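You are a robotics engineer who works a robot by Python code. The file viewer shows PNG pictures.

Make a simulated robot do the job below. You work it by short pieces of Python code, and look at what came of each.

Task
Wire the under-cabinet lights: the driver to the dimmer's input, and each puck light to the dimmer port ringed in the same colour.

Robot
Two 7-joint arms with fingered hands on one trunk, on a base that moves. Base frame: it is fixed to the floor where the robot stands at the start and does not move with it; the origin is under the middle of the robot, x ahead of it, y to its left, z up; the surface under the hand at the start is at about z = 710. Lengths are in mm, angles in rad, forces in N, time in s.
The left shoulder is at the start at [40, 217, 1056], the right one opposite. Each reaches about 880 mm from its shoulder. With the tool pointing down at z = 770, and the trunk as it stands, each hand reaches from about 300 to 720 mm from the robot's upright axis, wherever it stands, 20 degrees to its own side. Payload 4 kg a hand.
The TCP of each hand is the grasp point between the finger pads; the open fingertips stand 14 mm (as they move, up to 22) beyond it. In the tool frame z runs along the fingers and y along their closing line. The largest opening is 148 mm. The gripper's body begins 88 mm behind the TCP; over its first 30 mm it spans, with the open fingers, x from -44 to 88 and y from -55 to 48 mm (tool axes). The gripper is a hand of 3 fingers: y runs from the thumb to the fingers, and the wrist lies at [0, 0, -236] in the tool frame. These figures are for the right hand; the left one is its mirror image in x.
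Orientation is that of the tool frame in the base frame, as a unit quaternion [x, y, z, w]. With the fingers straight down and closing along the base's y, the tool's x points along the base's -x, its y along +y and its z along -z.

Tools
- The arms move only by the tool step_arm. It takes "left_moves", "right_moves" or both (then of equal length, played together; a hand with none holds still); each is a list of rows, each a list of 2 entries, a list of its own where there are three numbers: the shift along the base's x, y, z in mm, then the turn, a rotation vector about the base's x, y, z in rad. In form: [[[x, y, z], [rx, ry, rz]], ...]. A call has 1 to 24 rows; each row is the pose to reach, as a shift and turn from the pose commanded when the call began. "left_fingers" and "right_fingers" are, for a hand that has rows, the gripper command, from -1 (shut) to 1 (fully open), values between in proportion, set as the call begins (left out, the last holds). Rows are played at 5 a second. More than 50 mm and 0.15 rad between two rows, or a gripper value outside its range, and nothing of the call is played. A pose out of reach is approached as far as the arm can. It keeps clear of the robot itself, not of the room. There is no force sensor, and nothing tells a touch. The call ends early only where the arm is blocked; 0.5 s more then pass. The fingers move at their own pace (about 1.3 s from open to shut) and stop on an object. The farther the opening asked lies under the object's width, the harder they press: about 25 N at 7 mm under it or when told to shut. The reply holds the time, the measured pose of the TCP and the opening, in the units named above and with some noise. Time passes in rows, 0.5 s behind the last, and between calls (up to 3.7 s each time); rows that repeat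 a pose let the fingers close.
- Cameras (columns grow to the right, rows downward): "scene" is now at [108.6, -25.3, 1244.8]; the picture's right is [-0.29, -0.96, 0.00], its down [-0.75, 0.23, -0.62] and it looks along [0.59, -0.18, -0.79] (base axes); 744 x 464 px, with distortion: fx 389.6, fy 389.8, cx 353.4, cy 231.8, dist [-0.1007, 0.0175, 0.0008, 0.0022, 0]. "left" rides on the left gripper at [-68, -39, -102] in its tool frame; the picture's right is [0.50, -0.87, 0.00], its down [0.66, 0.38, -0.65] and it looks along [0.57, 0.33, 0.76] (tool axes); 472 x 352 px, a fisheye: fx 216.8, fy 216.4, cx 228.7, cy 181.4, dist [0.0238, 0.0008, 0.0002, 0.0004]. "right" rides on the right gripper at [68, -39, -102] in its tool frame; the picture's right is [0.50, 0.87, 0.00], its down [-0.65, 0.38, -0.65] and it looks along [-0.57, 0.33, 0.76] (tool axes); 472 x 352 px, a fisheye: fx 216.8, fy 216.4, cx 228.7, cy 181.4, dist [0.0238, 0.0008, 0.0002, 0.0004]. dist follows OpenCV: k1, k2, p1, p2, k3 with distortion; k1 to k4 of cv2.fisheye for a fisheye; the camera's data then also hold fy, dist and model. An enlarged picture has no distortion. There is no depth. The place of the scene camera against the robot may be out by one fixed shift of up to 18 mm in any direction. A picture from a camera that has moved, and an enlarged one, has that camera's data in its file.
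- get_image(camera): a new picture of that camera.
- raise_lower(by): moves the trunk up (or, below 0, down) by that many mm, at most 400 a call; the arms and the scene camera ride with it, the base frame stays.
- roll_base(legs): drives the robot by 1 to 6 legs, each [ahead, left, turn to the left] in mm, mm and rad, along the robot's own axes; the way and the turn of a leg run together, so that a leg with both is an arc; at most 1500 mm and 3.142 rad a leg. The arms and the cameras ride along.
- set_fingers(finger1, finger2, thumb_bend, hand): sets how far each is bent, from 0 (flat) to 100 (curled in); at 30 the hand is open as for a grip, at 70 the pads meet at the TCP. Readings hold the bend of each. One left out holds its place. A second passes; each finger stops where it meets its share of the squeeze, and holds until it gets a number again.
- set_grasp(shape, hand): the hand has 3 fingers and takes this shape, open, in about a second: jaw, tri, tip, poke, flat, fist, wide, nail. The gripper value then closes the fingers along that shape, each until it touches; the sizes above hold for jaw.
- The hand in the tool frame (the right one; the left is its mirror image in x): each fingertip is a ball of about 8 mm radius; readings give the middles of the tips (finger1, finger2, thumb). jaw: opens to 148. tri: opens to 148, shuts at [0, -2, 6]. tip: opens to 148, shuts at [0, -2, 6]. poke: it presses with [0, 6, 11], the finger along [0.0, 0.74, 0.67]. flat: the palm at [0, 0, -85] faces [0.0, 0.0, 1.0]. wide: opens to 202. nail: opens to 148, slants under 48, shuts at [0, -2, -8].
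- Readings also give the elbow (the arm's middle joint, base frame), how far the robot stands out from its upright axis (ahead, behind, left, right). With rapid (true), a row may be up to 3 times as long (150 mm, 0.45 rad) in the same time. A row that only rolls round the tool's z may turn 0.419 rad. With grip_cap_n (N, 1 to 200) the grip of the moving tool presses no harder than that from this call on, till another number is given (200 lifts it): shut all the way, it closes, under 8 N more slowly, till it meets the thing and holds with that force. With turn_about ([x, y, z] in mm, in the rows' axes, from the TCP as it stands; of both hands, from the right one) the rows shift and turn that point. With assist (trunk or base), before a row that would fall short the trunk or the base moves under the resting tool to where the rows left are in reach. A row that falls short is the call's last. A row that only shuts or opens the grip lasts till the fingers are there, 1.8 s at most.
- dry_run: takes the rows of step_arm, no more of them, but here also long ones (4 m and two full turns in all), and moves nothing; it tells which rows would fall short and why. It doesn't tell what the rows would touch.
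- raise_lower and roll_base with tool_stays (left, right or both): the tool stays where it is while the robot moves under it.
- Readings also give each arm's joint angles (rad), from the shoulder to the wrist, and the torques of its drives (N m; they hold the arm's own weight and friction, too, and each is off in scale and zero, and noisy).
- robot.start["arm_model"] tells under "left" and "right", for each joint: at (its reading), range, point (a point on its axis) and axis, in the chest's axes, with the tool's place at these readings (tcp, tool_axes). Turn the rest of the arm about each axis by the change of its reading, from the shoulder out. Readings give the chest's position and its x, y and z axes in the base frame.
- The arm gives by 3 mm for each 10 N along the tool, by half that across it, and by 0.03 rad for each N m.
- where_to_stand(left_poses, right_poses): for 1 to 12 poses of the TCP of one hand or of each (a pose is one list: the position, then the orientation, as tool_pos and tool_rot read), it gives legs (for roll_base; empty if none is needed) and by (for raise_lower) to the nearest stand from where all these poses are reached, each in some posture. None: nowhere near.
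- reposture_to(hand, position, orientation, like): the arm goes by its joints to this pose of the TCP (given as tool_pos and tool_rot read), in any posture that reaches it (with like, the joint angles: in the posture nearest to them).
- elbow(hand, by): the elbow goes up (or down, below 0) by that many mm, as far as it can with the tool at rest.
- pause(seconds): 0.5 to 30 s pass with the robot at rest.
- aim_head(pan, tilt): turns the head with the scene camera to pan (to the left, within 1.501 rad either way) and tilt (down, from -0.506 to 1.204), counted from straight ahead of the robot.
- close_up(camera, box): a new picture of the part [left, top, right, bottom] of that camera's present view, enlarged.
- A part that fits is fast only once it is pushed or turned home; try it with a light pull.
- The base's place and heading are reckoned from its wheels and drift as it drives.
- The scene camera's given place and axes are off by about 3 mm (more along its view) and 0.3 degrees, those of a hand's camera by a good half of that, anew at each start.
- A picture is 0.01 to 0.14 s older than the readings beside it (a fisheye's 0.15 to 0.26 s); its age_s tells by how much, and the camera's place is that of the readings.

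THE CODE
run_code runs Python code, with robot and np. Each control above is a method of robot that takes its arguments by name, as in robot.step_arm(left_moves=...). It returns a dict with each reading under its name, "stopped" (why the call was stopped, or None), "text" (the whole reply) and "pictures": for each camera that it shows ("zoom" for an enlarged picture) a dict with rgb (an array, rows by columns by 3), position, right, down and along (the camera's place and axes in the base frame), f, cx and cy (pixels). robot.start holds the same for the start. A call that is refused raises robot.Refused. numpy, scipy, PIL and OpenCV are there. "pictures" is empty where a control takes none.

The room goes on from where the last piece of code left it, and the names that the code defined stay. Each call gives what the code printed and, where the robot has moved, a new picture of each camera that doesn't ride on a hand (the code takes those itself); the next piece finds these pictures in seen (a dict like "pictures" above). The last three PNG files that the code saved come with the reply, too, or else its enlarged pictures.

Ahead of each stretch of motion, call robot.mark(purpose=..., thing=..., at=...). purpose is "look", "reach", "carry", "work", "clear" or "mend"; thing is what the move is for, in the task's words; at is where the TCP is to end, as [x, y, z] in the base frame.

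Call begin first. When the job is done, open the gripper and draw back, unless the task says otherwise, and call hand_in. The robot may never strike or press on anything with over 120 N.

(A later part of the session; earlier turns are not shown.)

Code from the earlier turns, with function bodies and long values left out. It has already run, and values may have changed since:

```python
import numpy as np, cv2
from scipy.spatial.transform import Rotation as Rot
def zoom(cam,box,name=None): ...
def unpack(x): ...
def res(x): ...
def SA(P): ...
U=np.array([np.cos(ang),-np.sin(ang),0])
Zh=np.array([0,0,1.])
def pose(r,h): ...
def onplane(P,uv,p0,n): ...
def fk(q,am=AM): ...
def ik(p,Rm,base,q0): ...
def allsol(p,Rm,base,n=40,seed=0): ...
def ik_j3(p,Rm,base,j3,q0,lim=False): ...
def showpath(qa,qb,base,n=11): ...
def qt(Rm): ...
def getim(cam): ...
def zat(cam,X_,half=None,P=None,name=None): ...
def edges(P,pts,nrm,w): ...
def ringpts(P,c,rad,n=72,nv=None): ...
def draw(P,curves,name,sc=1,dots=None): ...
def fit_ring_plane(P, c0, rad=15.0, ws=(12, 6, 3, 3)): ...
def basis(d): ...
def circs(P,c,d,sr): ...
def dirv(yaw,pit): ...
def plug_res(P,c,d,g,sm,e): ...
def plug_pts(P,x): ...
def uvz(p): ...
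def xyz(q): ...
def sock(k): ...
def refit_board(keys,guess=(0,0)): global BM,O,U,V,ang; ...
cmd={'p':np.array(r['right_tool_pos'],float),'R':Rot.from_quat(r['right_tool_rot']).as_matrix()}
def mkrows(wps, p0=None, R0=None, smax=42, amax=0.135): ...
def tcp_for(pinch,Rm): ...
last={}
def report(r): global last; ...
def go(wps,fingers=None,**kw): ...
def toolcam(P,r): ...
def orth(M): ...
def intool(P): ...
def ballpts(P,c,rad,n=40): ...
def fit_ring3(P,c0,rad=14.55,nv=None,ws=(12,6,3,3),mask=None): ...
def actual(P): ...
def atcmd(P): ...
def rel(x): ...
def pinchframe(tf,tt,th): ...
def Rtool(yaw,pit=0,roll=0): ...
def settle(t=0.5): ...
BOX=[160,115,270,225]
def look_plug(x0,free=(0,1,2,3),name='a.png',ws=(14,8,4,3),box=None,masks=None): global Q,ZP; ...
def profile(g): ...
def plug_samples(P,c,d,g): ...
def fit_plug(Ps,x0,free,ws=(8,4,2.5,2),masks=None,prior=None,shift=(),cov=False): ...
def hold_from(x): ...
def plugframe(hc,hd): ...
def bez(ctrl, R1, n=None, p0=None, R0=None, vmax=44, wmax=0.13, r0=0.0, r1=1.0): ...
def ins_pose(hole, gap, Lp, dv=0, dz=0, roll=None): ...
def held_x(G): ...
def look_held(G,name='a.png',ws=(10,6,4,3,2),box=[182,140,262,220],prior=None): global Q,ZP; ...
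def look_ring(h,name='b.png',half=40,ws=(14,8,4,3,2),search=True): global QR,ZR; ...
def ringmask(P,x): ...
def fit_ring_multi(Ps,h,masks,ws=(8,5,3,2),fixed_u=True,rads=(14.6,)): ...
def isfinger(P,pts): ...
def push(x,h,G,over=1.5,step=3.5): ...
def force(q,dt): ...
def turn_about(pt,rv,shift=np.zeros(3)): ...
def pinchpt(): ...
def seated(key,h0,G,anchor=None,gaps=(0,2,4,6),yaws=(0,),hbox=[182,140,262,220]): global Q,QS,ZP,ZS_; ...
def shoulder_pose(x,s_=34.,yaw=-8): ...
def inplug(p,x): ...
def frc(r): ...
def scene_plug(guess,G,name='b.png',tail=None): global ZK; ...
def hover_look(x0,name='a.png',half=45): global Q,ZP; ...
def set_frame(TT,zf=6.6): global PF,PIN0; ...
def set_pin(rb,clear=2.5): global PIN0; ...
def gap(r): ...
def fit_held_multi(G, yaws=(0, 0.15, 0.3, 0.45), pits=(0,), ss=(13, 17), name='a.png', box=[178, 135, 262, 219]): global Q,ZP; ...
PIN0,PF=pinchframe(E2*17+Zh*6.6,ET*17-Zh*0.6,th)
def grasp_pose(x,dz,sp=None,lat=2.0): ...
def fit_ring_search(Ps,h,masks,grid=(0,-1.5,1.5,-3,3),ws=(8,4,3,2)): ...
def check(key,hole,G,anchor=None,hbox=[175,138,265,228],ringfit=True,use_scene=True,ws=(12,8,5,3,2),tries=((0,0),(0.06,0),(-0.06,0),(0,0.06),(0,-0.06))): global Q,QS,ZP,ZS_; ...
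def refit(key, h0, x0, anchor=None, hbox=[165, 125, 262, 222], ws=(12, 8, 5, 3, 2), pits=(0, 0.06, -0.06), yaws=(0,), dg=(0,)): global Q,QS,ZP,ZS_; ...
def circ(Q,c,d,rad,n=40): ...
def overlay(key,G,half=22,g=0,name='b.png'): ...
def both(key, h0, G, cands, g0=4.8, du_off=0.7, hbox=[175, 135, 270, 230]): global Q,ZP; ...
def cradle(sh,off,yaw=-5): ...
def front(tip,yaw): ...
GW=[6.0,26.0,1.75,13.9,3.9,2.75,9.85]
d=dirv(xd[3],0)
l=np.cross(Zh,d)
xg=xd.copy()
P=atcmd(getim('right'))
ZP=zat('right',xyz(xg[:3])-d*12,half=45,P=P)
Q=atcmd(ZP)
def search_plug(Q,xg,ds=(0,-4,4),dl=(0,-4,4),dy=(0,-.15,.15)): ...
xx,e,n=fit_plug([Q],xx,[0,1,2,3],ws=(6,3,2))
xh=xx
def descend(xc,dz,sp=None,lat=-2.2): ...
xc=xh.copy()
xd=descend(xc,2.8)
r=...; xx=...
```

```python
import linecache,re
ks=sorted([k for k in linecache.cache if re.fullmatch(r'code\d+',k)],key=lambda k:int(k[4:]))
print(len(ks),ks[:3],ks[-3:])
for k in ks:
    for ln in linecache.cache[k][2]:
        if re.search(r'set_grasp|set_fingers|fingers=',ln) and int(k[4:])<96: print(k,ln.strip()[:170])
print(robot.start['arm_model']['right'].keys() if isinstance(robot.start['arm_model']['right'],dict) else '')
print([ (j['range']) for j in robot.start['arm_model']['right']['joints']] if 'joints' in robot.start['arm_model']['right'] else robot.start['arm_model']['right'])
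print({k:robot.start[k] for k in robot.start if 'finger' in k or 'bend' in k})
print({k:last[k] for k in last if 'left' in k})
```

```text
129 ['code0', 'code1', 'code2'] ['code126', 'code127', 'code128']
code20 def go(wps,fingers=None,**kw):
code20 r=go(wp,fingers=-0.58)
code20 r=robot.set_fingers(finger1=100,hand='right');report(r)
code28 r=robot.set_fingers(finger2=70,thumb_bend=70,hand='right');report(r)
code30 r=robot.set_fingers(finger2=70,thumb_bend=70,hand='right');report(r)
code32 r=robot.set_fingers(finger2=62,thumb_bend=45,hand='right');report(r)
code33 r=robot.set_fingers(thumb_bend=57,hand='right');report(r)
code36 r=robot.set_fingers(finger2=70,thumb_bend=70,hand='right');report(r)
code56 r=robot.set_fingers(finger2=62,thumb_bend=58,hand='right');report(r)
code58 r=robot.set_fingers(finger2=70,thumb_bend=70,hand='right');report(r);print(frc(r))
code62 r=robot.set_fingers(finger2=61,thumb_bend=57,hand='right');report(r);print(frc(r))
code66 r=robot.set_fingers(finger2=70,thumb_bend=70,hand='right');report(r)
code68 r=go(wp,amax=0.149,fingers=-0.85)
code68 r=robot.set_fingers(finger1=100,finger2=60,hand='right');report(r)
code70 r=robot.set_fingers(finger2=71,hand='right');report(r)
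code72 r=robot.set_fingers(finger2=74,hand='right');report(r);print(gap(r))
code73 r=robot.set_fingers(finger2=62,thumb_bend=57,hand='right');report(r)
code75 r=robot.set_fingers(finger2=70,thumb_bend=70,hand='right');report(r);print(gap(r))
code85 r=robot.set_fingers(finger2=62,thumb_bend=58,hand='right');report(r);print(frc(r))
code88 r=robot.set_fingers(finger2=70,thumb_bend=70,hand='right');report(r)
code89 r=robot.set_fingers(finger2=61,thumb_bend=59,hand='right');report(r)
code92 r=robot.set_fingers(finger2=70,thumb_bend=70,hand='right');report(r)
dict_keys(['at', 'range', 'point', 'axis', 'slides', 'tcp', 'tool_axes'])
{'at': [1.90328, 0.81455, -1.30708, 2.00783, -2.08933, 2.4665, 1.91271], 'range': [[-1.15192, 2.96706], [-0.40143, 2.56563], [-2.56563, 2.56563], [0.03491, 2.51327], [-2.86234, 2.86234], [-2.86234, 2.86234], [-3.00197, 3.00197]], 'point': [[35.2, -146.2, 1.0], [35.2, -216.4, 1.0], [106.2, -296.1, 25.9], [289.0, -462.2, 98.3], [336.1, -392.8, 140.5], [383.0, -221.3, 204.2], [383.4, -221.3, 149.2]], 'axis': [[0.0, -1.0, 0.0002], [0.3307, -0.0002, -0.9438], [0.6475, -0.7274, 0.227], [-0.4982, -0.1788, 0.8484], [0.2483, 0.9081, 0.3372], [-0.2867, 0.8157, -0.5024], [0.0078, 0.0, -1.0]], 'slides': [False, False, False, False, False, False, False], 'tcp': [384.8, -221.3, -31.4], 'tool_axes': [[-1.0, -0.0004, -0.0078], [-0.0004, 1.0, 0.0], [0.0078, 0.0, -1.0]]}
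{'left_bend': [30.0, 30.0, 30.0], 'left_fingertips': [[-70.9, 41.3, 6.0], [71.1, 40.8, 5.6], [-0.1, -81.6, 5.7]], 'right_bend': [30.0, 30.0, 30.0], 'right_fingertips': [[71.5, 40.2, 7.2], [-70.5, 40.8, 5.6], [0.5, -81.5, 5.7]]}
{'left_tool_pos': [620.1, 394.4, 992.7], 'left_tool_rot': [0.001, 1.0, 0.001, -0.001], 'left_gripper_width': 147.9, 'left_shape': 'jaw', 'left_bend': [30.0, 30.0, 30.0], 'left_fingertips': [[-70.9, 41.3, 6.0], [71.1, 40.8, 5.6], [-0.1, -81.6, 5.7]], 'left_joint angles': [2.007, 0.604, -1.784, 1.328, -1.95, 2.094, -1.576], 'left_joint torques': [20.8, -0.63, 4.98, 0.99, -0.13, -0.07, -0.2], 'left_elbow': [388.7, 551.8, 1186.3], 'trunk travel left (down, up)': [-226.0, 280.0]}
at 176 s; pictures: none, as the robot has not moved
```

```python
d=dirv(xd[3],0);l=np.cross(Zh,d)
xg=xd.copy();xg[:3]=uvz(xyz(xd[:3])-l*16);xg[2]=720
P=atcmd(getim('right'));ZP=zat('right',xyz(xg[:3])-d*12,half=50,P=P);Q=atcmd(ZP)
xx,e,n=search_plug(Q,xg,dy=(0,-.15,.15,-.3));xx,e,n=fit_plug([Q],xx,[0,1,2,3],ws=(6,3,2));print(xx[:4],e,n,rel(xx));draw(ZP,[plug_pts(Q,xx)],'a.png',2);xh=xx
PIN0_old,PF_old=PIN0.copy(),PF.copy()
TL=np.array([0,-10,7.5]);FL_=np.array([-10.1,11,9.5])
PINn,PFn=pinchframe(FL_,TL,np.radians(22));print(PINn,PFn,np.degrees(Rot.from_matrix(PFn.T@PF_old).as_rotvec()))
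PIN0,PF=PINn,PFn
for yw in (xh[3],xh[3]+0.1,xh[3]+0.2):
    xx=xh.copy();xx[3]=yw;pg_,Rg=grasp_pose(xx,2.,15,0);print(yw,robot.dry_run(right_moves=mkrows([(pg_+Zh*40,Rg),(pg_,Rg)]))['text'])
```

```text
[ 529.07 -240.79  719.49   -1.22] 0.32 83 [17.61  8.08 27.51]
[-5.05  0.5   8.5 ] [[-0.82 -0.43 -0.38]
 [-0.43  0.9  -0.09]
 [ 0.38  0.09 -0.92]] [-6.61 -0.17 -7.24]
-1.2239709203914968 every row is in reach
right fingertips at the last pose, as now bent (base frame): [[392.0, -396.0, 776.0], [400.0, -396.0, 723.0], [388.0, -398.0, 727.0]]
-1.1239709203914967 every row is in reach
right fingertips at the last pose, as now bent (base frame): [[390.0, -397.0, 776.0], [398.0, -396.0, 723.0], [386.0, -400.0, 727.0]]
-1.0239709203914968 every row is in reach
right fingertips at the last pose, as now bent (base frame): [[388.0, -398.0, 776.0], [396.0, -396.0, 723.0], [385.0, -401.0, 727.0]]
at 176 s; pictures: scene, a.png
```

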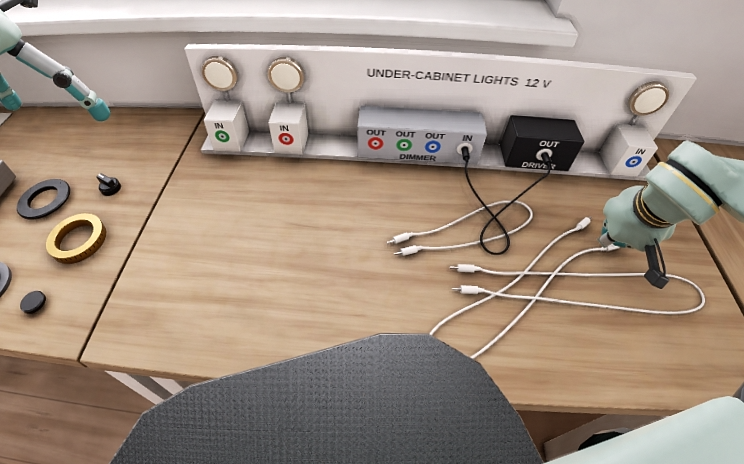

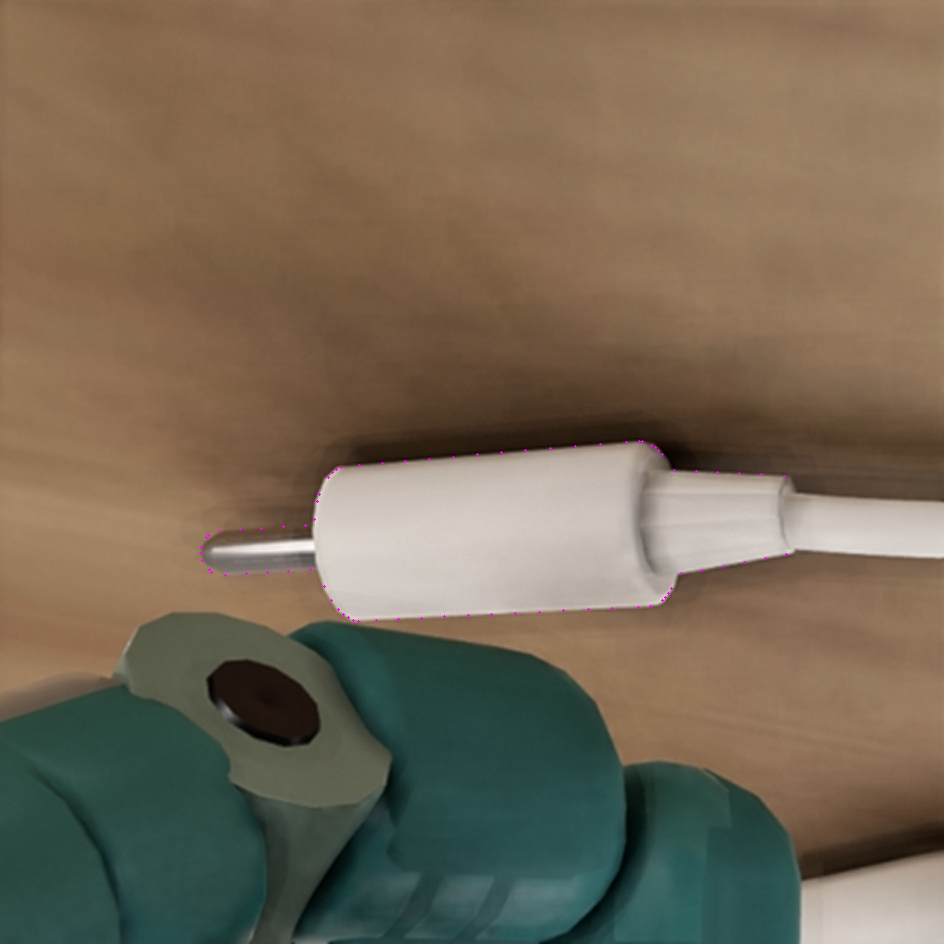

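```python
SP=15.
pg_,Rg=grasp_pose(xh,2.0,15,0);ph=pg_+Zh*42
robot.mark(purpose='mend',thing='white cable for the blue puck light, its first plug',at=[float(v) for v in pg_])
pm=(cmd['p']+ph)/2;pm[2]=ph[2]+4;Rm=Rot.from_rotvec(Rot.from_matrix(Rg@cmd['R'].T).as_rotvec()*0.5).as_matrix()@cmd['R']
r=go([(pm,Rm,9)],fingers=-0.65)
r=go([(ph,Rg,5)],fingers=-1)
r=robot.set_fingers(finger1=100,finger2=61,hand='right');report(r)
r=settle()
xh2=hover_look(xh);zoom('right',[150,110,300,260],'b.png');
```

```text
t 177.5 stopped None | tcp uvz [ 519.4  -215.29  771.4 ] meas-cmd [-2.52  2.34 -2.08] rot err mrad [ 1.91  0.42 -0.27]
  bend [63.0, 63.0, 63.0] w 26.8 tips [[18.4, 10.6, 4.6], [-18.5, 9.8, 6.1], [-0.6, -20.9, 6.7]]
  q [1.281, 1.613, -1.532, 2.171, -2.635, 1.686, 2.7] tq [8.66, 2.79, 5.79, 0.01, -0.12, -0.1, 0.17] elbow [ 262.14 -355.66 1052.1 ] chest z 1055.4
t 178.5 stopped None | tcp uvz [ 517.66 -220.08  769.  ] meas-cmd [-0.73  1.03 -0.48] rot err mrad [-2.34 -5.69  1.69]
  bend [69.0, 69.0, 70.0] w 0.0 tips [[7.8, 3.5, 6.3], [-7.2, 3.9, 6.1], [0.9, -7.1, 6.6]]
  q [1.279, 1.55, -1.515, 2.121, -2.663, 1.855, 2.747] tq [11.16, 2.69, 5.9, 0.01, -0.33, 0.1, 0.13] elbow [ 283.53 -348.28 1045.5 ] chest z 1055.4
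t 179.6 stopped None | tcp uvz [ 517.81 -219.92  768.9 ] meas-cmd [-0.58  1.2  -0.58] rot err mrad [-4.08 -5.85 -1.29]
  bend [71.0, 61.0, 70.0] w 0.0 tips [[3.8, 6.5, 4.9], [-21.1, 12.4, 5.8], [-0.5, -4.3, 5.0]]
  q [1.279, 1.55, -1.515, 2.121, -2.665, 1.855, 2.747] tq [10.07, 3.15, 5.86, 0.14, -0.17, 0.1, 0.14] elbow [ 283.53 -348.28 1045.5 ] chest z 1055.4
t 180.1 stopped None | tcp uvz [ 517.71 -219.95  768.9 ] meas-cmd [-0.67  1.16 -0.58] rot err mrad [-4.08 -5.85 -1.29]
  bend [71.0, 61.0, 70.0] w 0.0 tips [[3.8, 6.5, 4.9], [-21.1, 12.4, 5.8], [-0.5, -4.3, 5.0]]
  q [1.279, 1.55, -1.515, 2.121, -2.665, 1.855, 2.747] tq [10.31, 2.8, 6.16, 0.63, -0.22, 0.05, 0.21] elbow [ 283.53 -348.28 1045.5 ] chest z 1055.4
plug [ 529.84 -240.13  718.84   -1.23] change [ 0.77  0.66 -0.66 -0.  ] (0.2, 77) rel [14.64 -0.99 44.66]
at 180 s; pictures: scene, a.png, b.png
```

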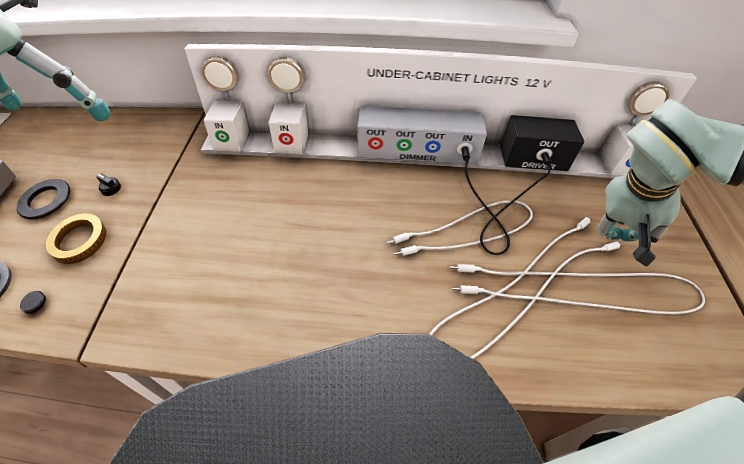

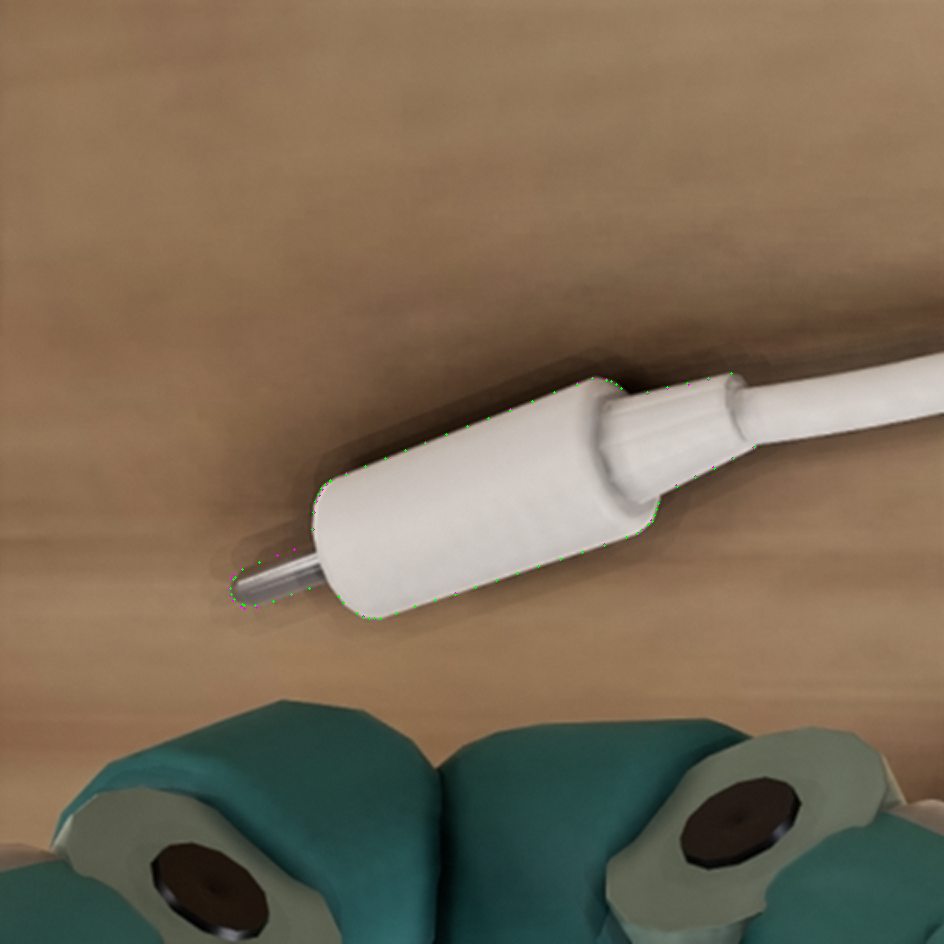

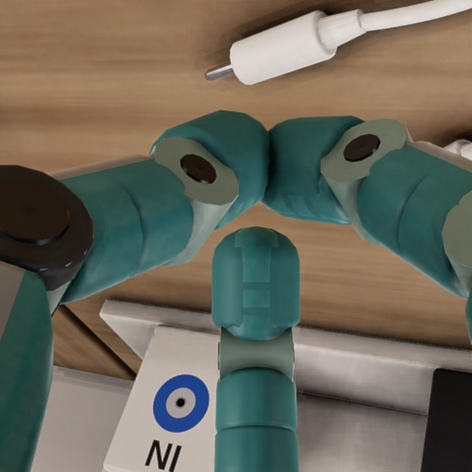

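```python
TL=np.array([0,-14.2,7.]);FL_=np.array([-7.3,8.5,8.])
PIN0,PF=pinchframe(FL_,TL,np.radians(22));print(PIN0,PF)
xh=xh2.copy()
pg_,Rg=grasp_pose(xh,2.2,15,-3.2);ph=pg_+Zh*38
r=go([(ph,Rg,4)],fingers=-0.88)
r=robot.set_fingers(finger1=100,finger2=61,hand='right');report(r)
r=settle()
xh2=hover_look(xh)
```

```text
[-3.65 -2.85  7.5 ] [[-0.87 -0.31 -0.38]
 [-0.3   0.95 -0.08]
 [ 0.39  0.04 -0.92]]
t 181.2 stopped None | tcp uvz [ 519.7  -219.27  763.5 ] meas-cmd [-0.93  0.85 -0.81] rot err mrad [-1.88 -4.59 -0.88]
  bend [68.0, 68.0, 68.0] w 8.4 tips [[11.2, 5.7, 5.5], [-11.6, 6.3, 5.7], [-0.2, -11.8, 5.7]]
  q [1.267, 1.51, -1.51, 2.079, -2.677, 1.911, 2.859] tq [10.16, 2.77, 5.65, 0.26, -0.19, 0.1, 0.19] elbow [ 295.68 -341.48 1041.1 ] chest z 1055.4
t 182.6 stopped None | tcp uvz [ 519.7  -218.19  762.9 ] meas-cmd [-0.94  1.93 -1.41] rot err mrad [-1.37 -2.7  -1.18]
  bend [91.0, 61.0, 68.0] w 22.4 tips [[-17.7, -11.4, -25.7], [-20.2, 12.1, 6.7], [0.4, -12.4, 6.2]]
  q [1.267, 1.511, -1.51, 2.08, -2.677, 1.913, 2.861] tq [11.04, 3.28, 6.13, 0.3, -0.25, 0.08, 0.2] elbow [ 294.02 -343.55 1043.3 ] chest z 1055.4
t 183.1 stopped None | tcp uvz [ 519.7  -218.19  762.9 ] meas-cmd [-0.94  1.93 -1.41] rot err mrad [-1.37 -2.7  -1.18]
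  bend [95.0, 61.0, 69.0] w 31.4 tips [[-18.7, -11.3, -36.1], [-20.2, 12.1, 6.7], [0.4, -12.4, 6.2]]
  q [1.267, 1.511, -1.51, 2.08, -2.677, 1.913, 2.861] tq [11.01, 3.64, 5.57, 0.36, -0.19, 0.03, 0.11] elbow [ 294.02 -343.55 1043.3 ] chest z 1055.4
plug [ 530.82 -239.15  719.15   -1.22] change [0.98 0.99 0.32 0.  ] (0.23, 69) rel [14.42 -4.41 39.88]
at 183 s; pictures: scene, a.png
```

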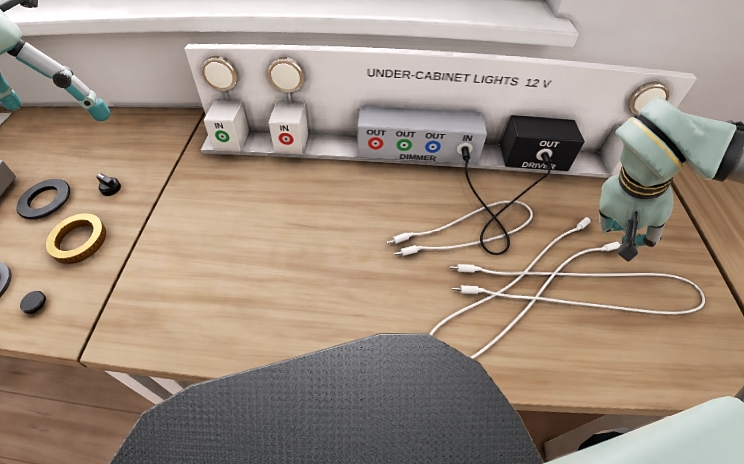

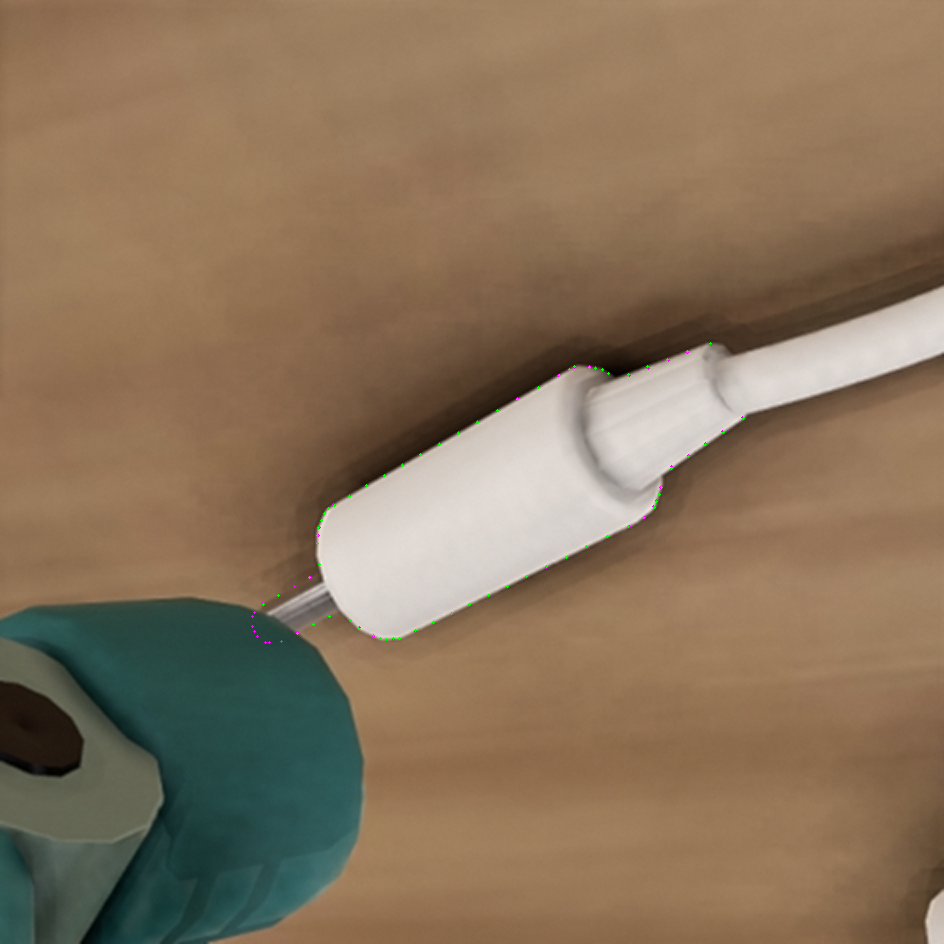

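```python
xc=xh2.copy();xc[2]=719.2
xd=descend(xc,2.3,15,-3.3)
```

```text
t 184.3 stopped None | tcp uvz [ 519.92 -218.21  726.3 ] meas-cmd [-1.53  0.99 -0.48] rot err mrad [-1.37 -2.7  -4.54]
  bend [100.0, 61.0, 34.0] w 39.8 tips [[-17.6, -10.1, -44.7], [-20.2, 12.1, 6.7], [0.4, -12.4, 6.2]]
  q [1.183, 1.477, -1.541, 2.044, -2.683, 1.794, 2.964] tq [11.0, 3.5, 5.6, 0.34, -0.19, -0.09, 0.21] elbow [ 306.13 -335.58 1031.5 ] chest z 1055.4
t 184.8 stopped None | tcp uvz [ 519.89 -218.11  726.2 ] meas-cmd [-1.57  1.08 -0.58] rot err mrad [-1.37 -2.7  -4.54]
  bend [100.0, 61.0, 34.0] w 39.8 tips [[-17.6, -10.1, -44.7], [-20.2, 12.1, 6.7], [0.4, -12.4, 6.2]]
  q [1.183, 1.477, -1.541, 2.044, -2.683, 1.792, 2.964] tq [11.58, 4.37, 6.19, 0.56, -0.1, 0.13, 0.23] elbow [ 306.13 -335.58 1031.5 ] chest z 1055.4
plug [ 530.62 -239.95  719.26   -1.23    0.  ] [0.18, 53] rel [15.69 -2.87  2.24]
  f2 [-6.04 16.4   8.06]
  th [-16.87 -13.25   2.67]
at 185 s; pictures: scene, a.png
```

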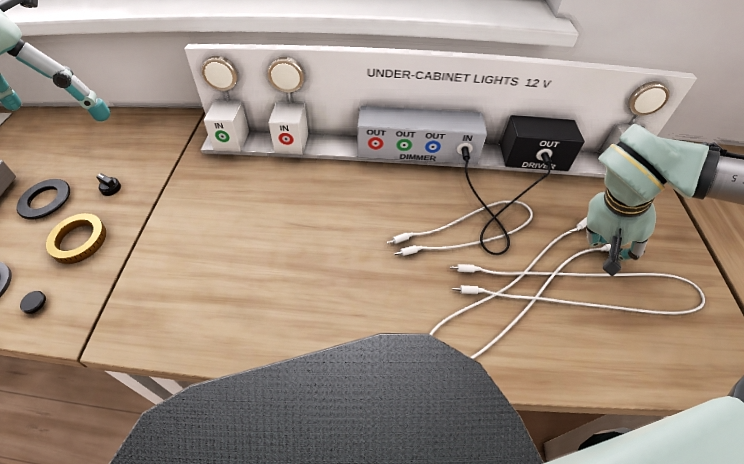

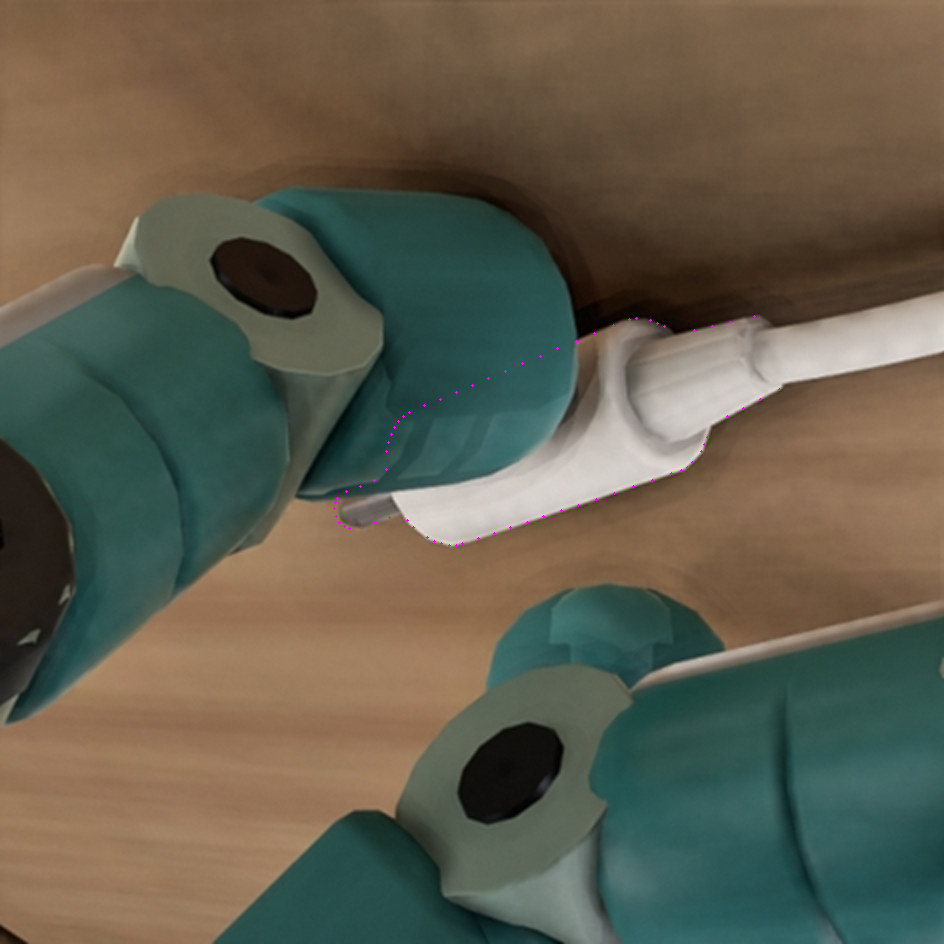

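```python
r=robot.set_fingers(finger2=71,hand='right');report(r);print(gap(r))
if gap(r)>21 and r['right_fingertips'][2][2]>3:
    robot.mark(purpose='carry',thing='white cable for the blue puck light, first plug to the blue puck socket',at=[float(v) for v in sock('pb')-U*35])
    r=go([(cmd['p']+Zh*7,cmd['R'],7),(cmd['p']+Zh*25,cmd['R'],18)]);r=settle();print(gap(r))
    xx=fit_held_multi(GW,ss=(14,18),yaws=(-.1,.05,.2))
else: zoom('right',BOX,'a.png')
```

```text
t 186.2 stopped None | tcp uvz [ 519.87 -216.72  727.7 ] meas-cmd [-1.59  2.48  0.92] rot err mrad [-3.26 -2.2  -4.8 ]
  bend [100.0, 72.0, 34.0] w 41.7 tips [[-17.6, -10.1, -44.7], [-2.0, 4.1, 4.3], [-0.1, -16.7, 8.0]]
  q [1.185, 1.478, -1.539, 2.046, -2.683, 1.796, 2.962] tq [9.66, 4.23, 5.64, 0.63, 0.04, 0.38, 0.15] elbow [ 306.13 -335.58 1031.5 ] chest z 1055.4
21.211789174890455
t 187.1 stopped None | tcp uvz [ 519.94 -219.6   749.  ] meas-cmd [-1.51 -0.4  -2.78] rot err mrad [-1.37 -2.7  -4.54]
  bend [100.0, 71.0, 34.0] w 40.1 tips [[-17.6, -10.1, -44.7], [-4.6, 2.5, 4.6], [0.6, -12.8, 6.0]]
  q [1.223, 1.499, -1.508, 2.068, -2.679, 1.869, 2.897] tq [12.38, 4.11, 6.21, 0.21, -0.13, 0.23, 0.14] elbow [ 296.94 -336.56 1039.9 ] chest z 1055.4
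t 187.6 stopped None | tcp uvz [ 520.11 -219.75  749.3 ] meas-cmd [-1.34 -0.55 -2.48] rot err mrad [-1.37 -2.7  -4.54]
  bend [100.0, 71.0, 34.0] w 40.1 tips [[-17.6, -10.1, -44.7], [-4.6, 2.5, 4.6], [0.6, -12.8, 6.0]]
  q [1.223, 1.499, -1.508, 2.068, -2.679, 1.871, 2.897] tq [11.41, 3.42, 5.31, 0.27, -0.19, 0.05, 0.17] elbow [ 296.94 -336.56 1039.9 ] chest z 1055.4
16.22004932174992
Traceback (most recent call last):
  File "code134", line 5, in <module>
    xx=fit_held_multi(GW,ss=(14,18),yaws=(-.1,.05,.2))
  File "code71", line 15, in fit_held_multi
    print('held',x[:3],'yaw,pitch vs hand',np.degrees([x[3]-y0,x[4]-p0]),e,n,'sd',sd,[round(a[0]) for a in res_])
                                                                                      ~~~~~^^^^^^
ValueError: cannot convert float NaN to integer
at 188 s; pictures: scene, 613_zoom.png
```

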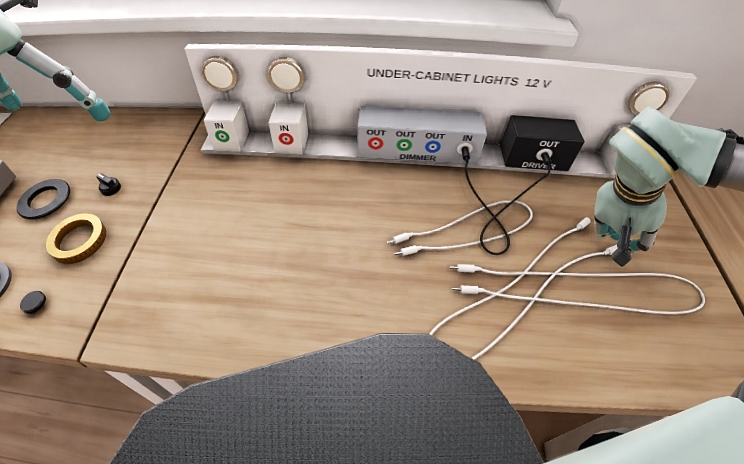

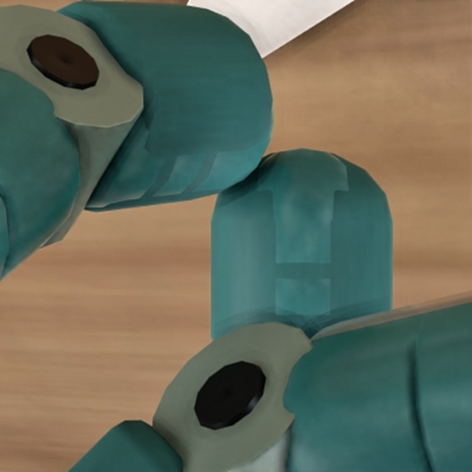

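```python
robot.mark(purpose='mend',thing='white cable for the blue puck light, its first plug',at=[float(v) for v in cmd['p']-Zh*25])
r=robot.set_fingers(finger2=61,hand='right');report(r)
d=dirv(xd[3],0);l=np.cross(Zh,d)
xg=xd.copy();xg[:3]=uvz(xyz(xd[:3])-l*4);xg[2]=720.5
P=atcmd(getim('right'));ZP=zat('right',xyz(xg[:3])-d*12,half=50,P=P);Q=atcmd(ZP)
xx,e,n=search_plug(Q,xg,dy=(0,.15,-.15,.3));xx,e,n=fit_plug([Q],xx,[0,1,2,3],ws=(6,3,2));print(xx[:4],e,n,rel(xx));draw(ZP,[plug_pts(Q,xx)],'a.png',2);xh=xx
TL=np.array([0.4,-13,6.4]);FL_=np.array([-12.5,7.8,6.2])
PIN0,PF=pinchframe(FL_,TL,np.radians(22));print(PIN0,PF)
for nm,t in [('th',[0.4,-12.4,6.2]),('f2 61',[-20.2,12.1,6.7]),('f2 66',[-13,7.5,6]),('f2 68',[-9.7,5.6,5.8]),('f2 71',[-4.6,2.5,4.6])]: print(nm,(np.array(t)-PIN0)@PF)
pg_,Rg=grasp_pose(np.r_[xh[:2],719.2,xh[3:]],2.2,15,-2);print(robot.dry_run(right_moves=mkrows([(pg_+Zh*25,Rg),(pg_,Rg)]))['text'])
```

```text
t 188.4 stopped None | tcp uvz [ 520.07 -219.66  749.1 ] meas-cmd [-1.38 -0.46 -2.68] rot err mrad [-1.37 -2.7  -4.54]
  bend [100.0, 61.0, 34.0] w 40.1 tips [[-17.6, -10.1, -44.7], [-21.4, 12.2, 6.1], [0.6, -12.8, 6.0]]
  q [1.223, 1.499, -1.508, 2.068, -2.679, 1.871, 2.897] tq [11.05, 3.53, 5.69, -0.06, -0.15, 0.06, 0.19] elbow [ 296.94 -336.56 1039.9 ] chest z 1055.4
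[ 526.09 -240.29  719.91   -1.12] 0.17 46 [14.24  2.96 26.59]
[-6.05 -2.6   6.3 ] [[-0.79 -0.53 -0.31]
 [-0.49  0.85 -0.2 ]
 [ 0.37 -0.01 -0.93]]
th [ -0.37 -11.73   0.06]
f2 61 [ 4.18 19.95  1.08]
f2 66 [ 0.47 12.25  0.4 ]
f2 68 [-1.29  8.9  -0.06]
f2 71 [-4.26  3.58  0.08]
every row is in reach
right fingertips at the last pose, as now bent (base frame): [[394.0, -394.0, 773.0], [415.0, -403.0, 722.0], [382.0, -401.0, 721.0]]
at 188 s; pictures: scene, a.png
```

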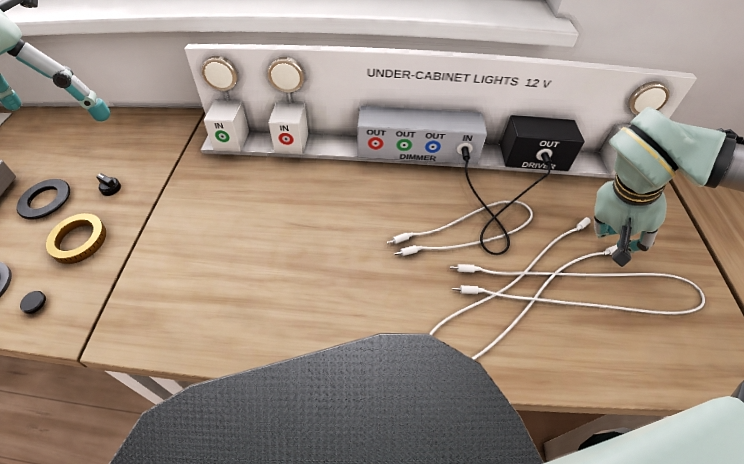

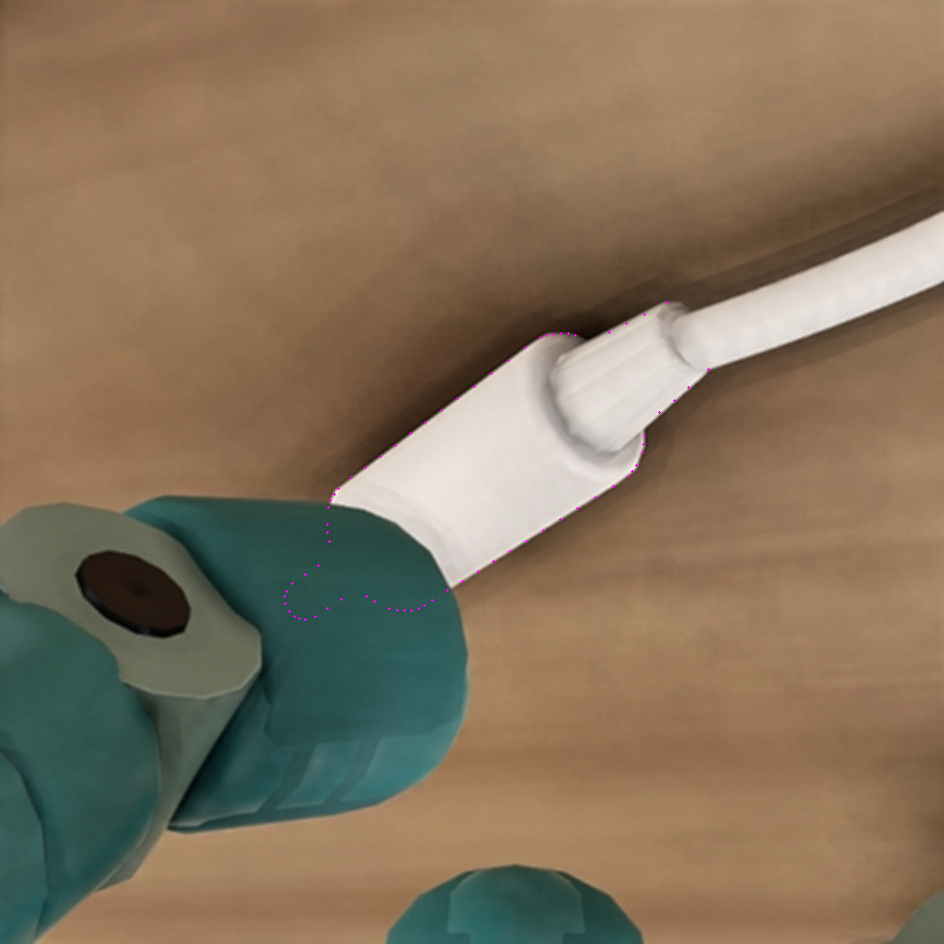

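```python
xc=xh.copy();xc[2]=719.2
pg_,Rg=grasp_pose(xc,2.2,14,-2)
r=go([(pg_+Zh*16,Rg,10)]);r=settle()
xc=look_plug(xc,ws=(20,12,6,3,2),box=[165,95,275,205])
xc[2]=719.2
pg_,Rg=grasp_pose(xc,2.2,14,-2)
r=go([(pg_+Zh*6,Rg,11),(pg_,Rg,6)]);r=settle()
xd=look_plug(xc,ws=(16,10,5,3,2),name='b.png')
for nm,t in [('f2',last['right_fingertips'][1]),('th',last['right_fingertips'][2])]: print(' ',nm,inplug(t,xd))
```

```text
t 189.6 stopped None | tcp uvz [ 512.48 -219.25  739.9 ] meas-cmd [-1.29  2.1  -0.91] rot err mrad [-1.69 -1.31 -7.92]
  bend [100.0, 61.0, 34.0] w 39.9 tips [[-17.6, -10.1, -44.7], [-21.4, 12.2, 6.1], [0.6, -12.8, 6.0]]
  q [1.204, 1.508, -1.52, 2.068, -2.655, 1.829, 2.585] tq [10.7, 4.14, 5.83, 0.12, -0.16, 0.13, 0.06] elbow [ 291.15 -339.31 1039.8 ] chest z 1055.4
t 190.1 stopped None | tcp uvz [ 512.42 -219.38  739.9 ] meas-cmd [-1.35  1.97 -0.91] rot err mrad [-1.69 -1.31 -7.92]
  bend [100.0, 61.0, 34.0] w 39.9 tips [[-17.6, -10.1, -44.7], [-21.4, 12.2, 6.1], [0.6, -12.8, 6.0]]
  q [1.204, 1.508, -1.52, 2.068, -2.655, 1.829, 2.585] tq [11.04, 4.18, 5.98, 0.59, -0.16, 0.16, 0.24] elbow [ 291.15 -339.31 1039.8 ] chest z 1055.4
plug [ 524.69 -240.78  719.44   -1.12    0.  ] [0.16, 38] rel [13.84 -0.53 17.96]
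t 191.0 stopped None | tcp uvz [ 511.16 -220.53  724.6 ] meas-cmd [-1.22  1.31 -0.21] rot err mrad [-1.69 -1.31 -7.34]
  bend [100.0, 61.0, 34.0] w 39.9 tips [[-17.6, -10.1, -44.7], [-21.4, 12.2, 6.1], [0.6, -12.8, 6.0]]
  q [1.169, 1.496, -1.534, 2.054, -2.658, 1.777, 2.628] tq [10.68, 3.99, 5.73, 0.69, -0.1, 0.02, 0.19] elbow [ 298.13 -337.92 1035.  ] chest z 1055.4
t 191.5 stopped None | tcp uvz [ 512.03 -218.67  723.3 ] meas-cmd [-0.34  3.16 -1.51] rot err mrad [-1.69 -1.31 -7.34]
  bend [100.0, 61.0, 34.0] w 39.9 tips [[-17.6, -10.1, -44.7], [-21.4, 12.2, 6.1], [0.6, -12.8, 6.0]]
  q [1.168, 1.494, -1.536, 2.054, -2.658, 1.777, 2.632] tq [10.84, 3.54, 5.31, 0.55, -0.23, 0.06, 0.22] elbow [ 298.13 -337.92 1035.  ] chest z 1055.4
plug [ 524.05 -241.29  719.4    -1.13    0.  ] [0.13, 49] rel [14.18 -1.29  2.  ]
  f2 [-9.45 19.41  3.99]
  th [-14.52 -13.46   2.26]
at 191 s; pictures: scene, a.png, b.png
```

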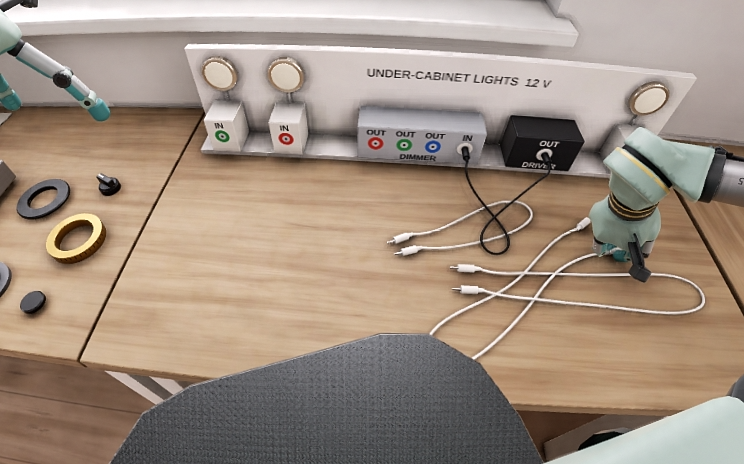

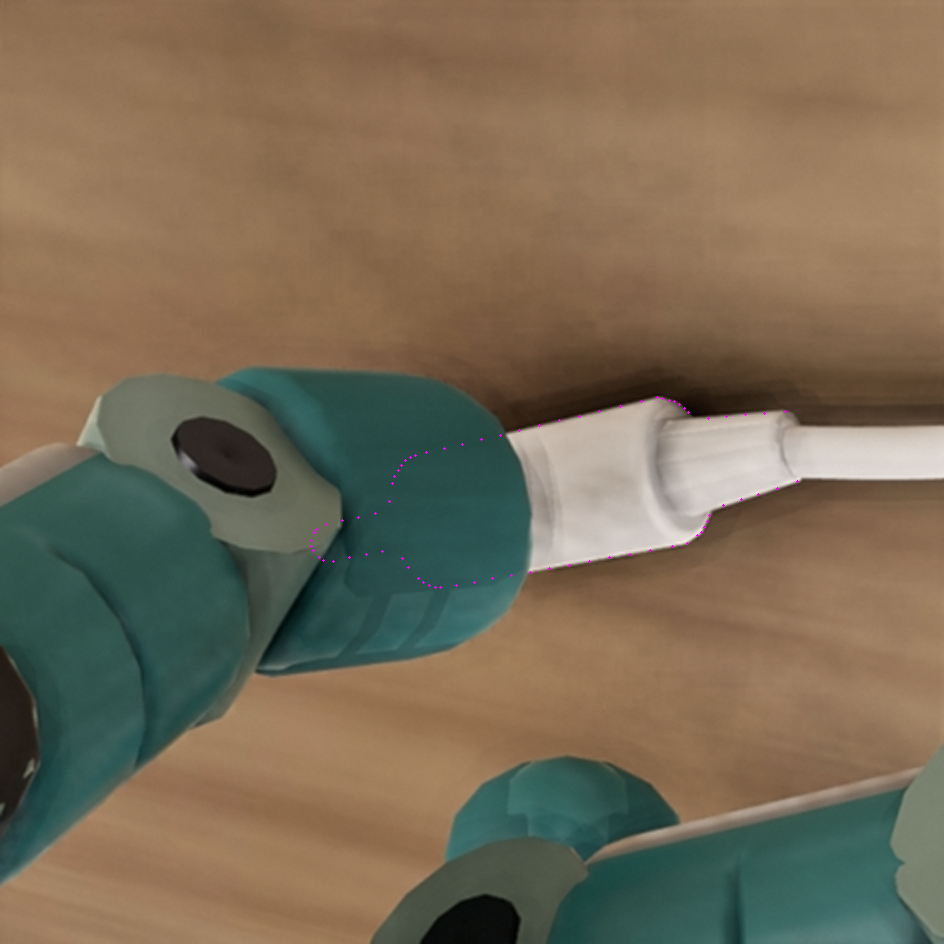

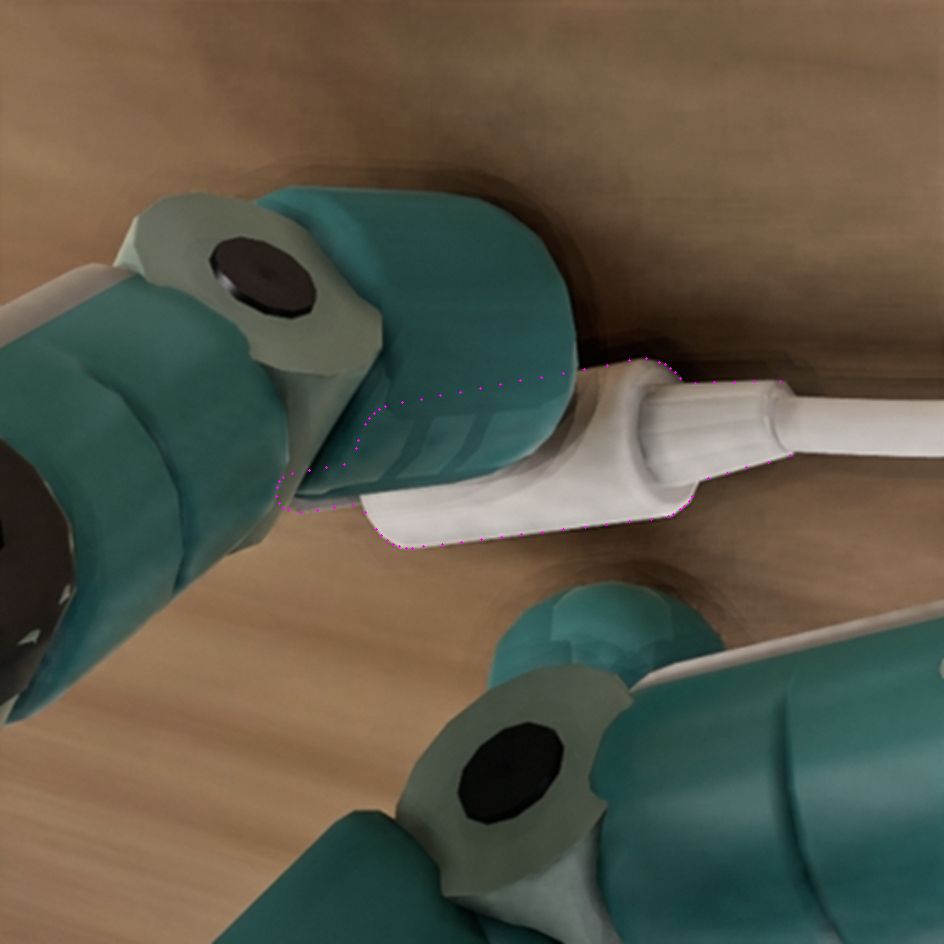

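```python
r=robot.set_fingers(finger2=70,hand='right');report(r);print(gap(r))
for nm,t in [('f2',last['right_fingertips'][1]),('th',last['right_fingertips'][2])]: print(' ',nm,inplug(t,xd))
if gap(r)>22.5 and r['right_fingertips'][2][2]>3:
    robot.mark(purpose='carry',thing='white cable for the blue puck light, first plug to the blue puck socket',at=[float(v) for v in sock('pb')-U*35])
    r=go([(cmd['p']+Zh*7,cmd['R'],7),(cmd['p']+Zh*25,cmd['R'],18)]);r=settle();print(gap(r))
    if gap(r)>21: xx=fit_held_multi(GW,ss=(14,18),yaws=(0,.15,.3))
else: zoom('right',BOX,'a.png')
```

```text
t 192.9 stopped None | tcp uvz [ 511.92 -219.47  726.6 ] meas-cmd [-0.46  2.37  1.79] rot err mrad [ -0.97 -11.03  -3.74]
  bend [100.0, 66.0, 34.0] w 40.1 tips [[-17.6, -10.1, -44.7], [-10.0, 5.7, 9.0], [-0.4, -14.2, 6.7]]
  q [1.171, 1.496, -1.532, 2.059, -2.663, 1.778, 2.632] tq [7.59, 4.02, 3.99, 0.76, 0.48, 0.67, 0.16] elbow [ 296.51 -338.46 1036.6 ] chest z 1055.4
22.213959575005983
  f2 [-14.14   7.83  -0.96]
  th [-12.79 -14.12   2.22]
at 193 s; pictures: scene, a.png
```

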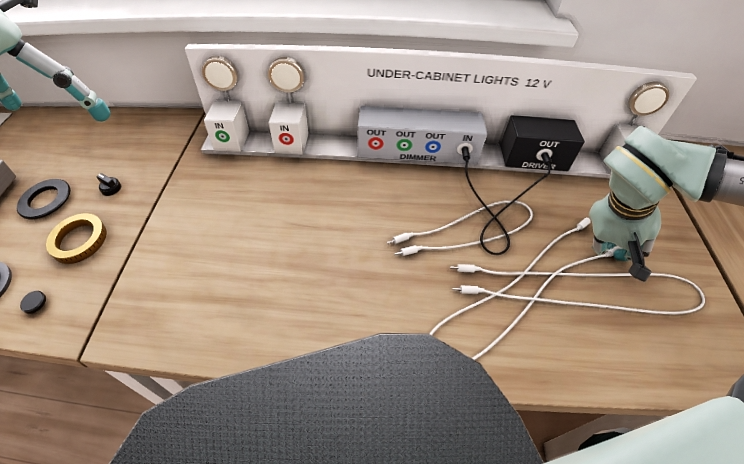

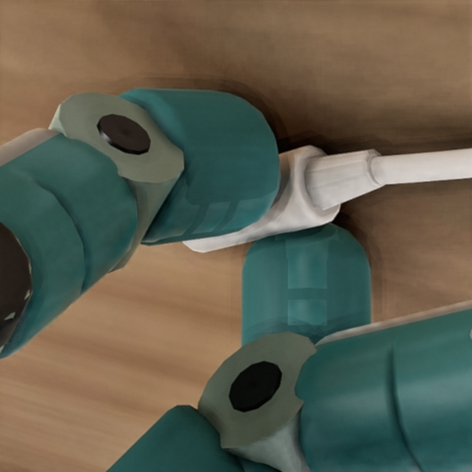

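```python
x0=xd.copy();x0[2]-=3;x0[:2]=uvz(xyz(xd[:3])-np.cross(Zh,dirv(xd[3],0))*2.5)[:2]
xx=look_plug(x0,free=(0,1,2,3,4),ws=(20,12,6,3,2))
for nm,t in [('f2',last['right_fingertips'][1]),('th',last['right_fingertips'][2])]: print(' ',nm,inplug(t,xx))
```

```text
plug [ 522.25 -242.96  716.68   -1.05    0.01] [0.14, 38] rel [14.73  2.28  4.87]
  f2 [-13.96  11.36   1.91]
  th [-14.39 -10.62   5.09]
at 193 s; pictures: a.png
```

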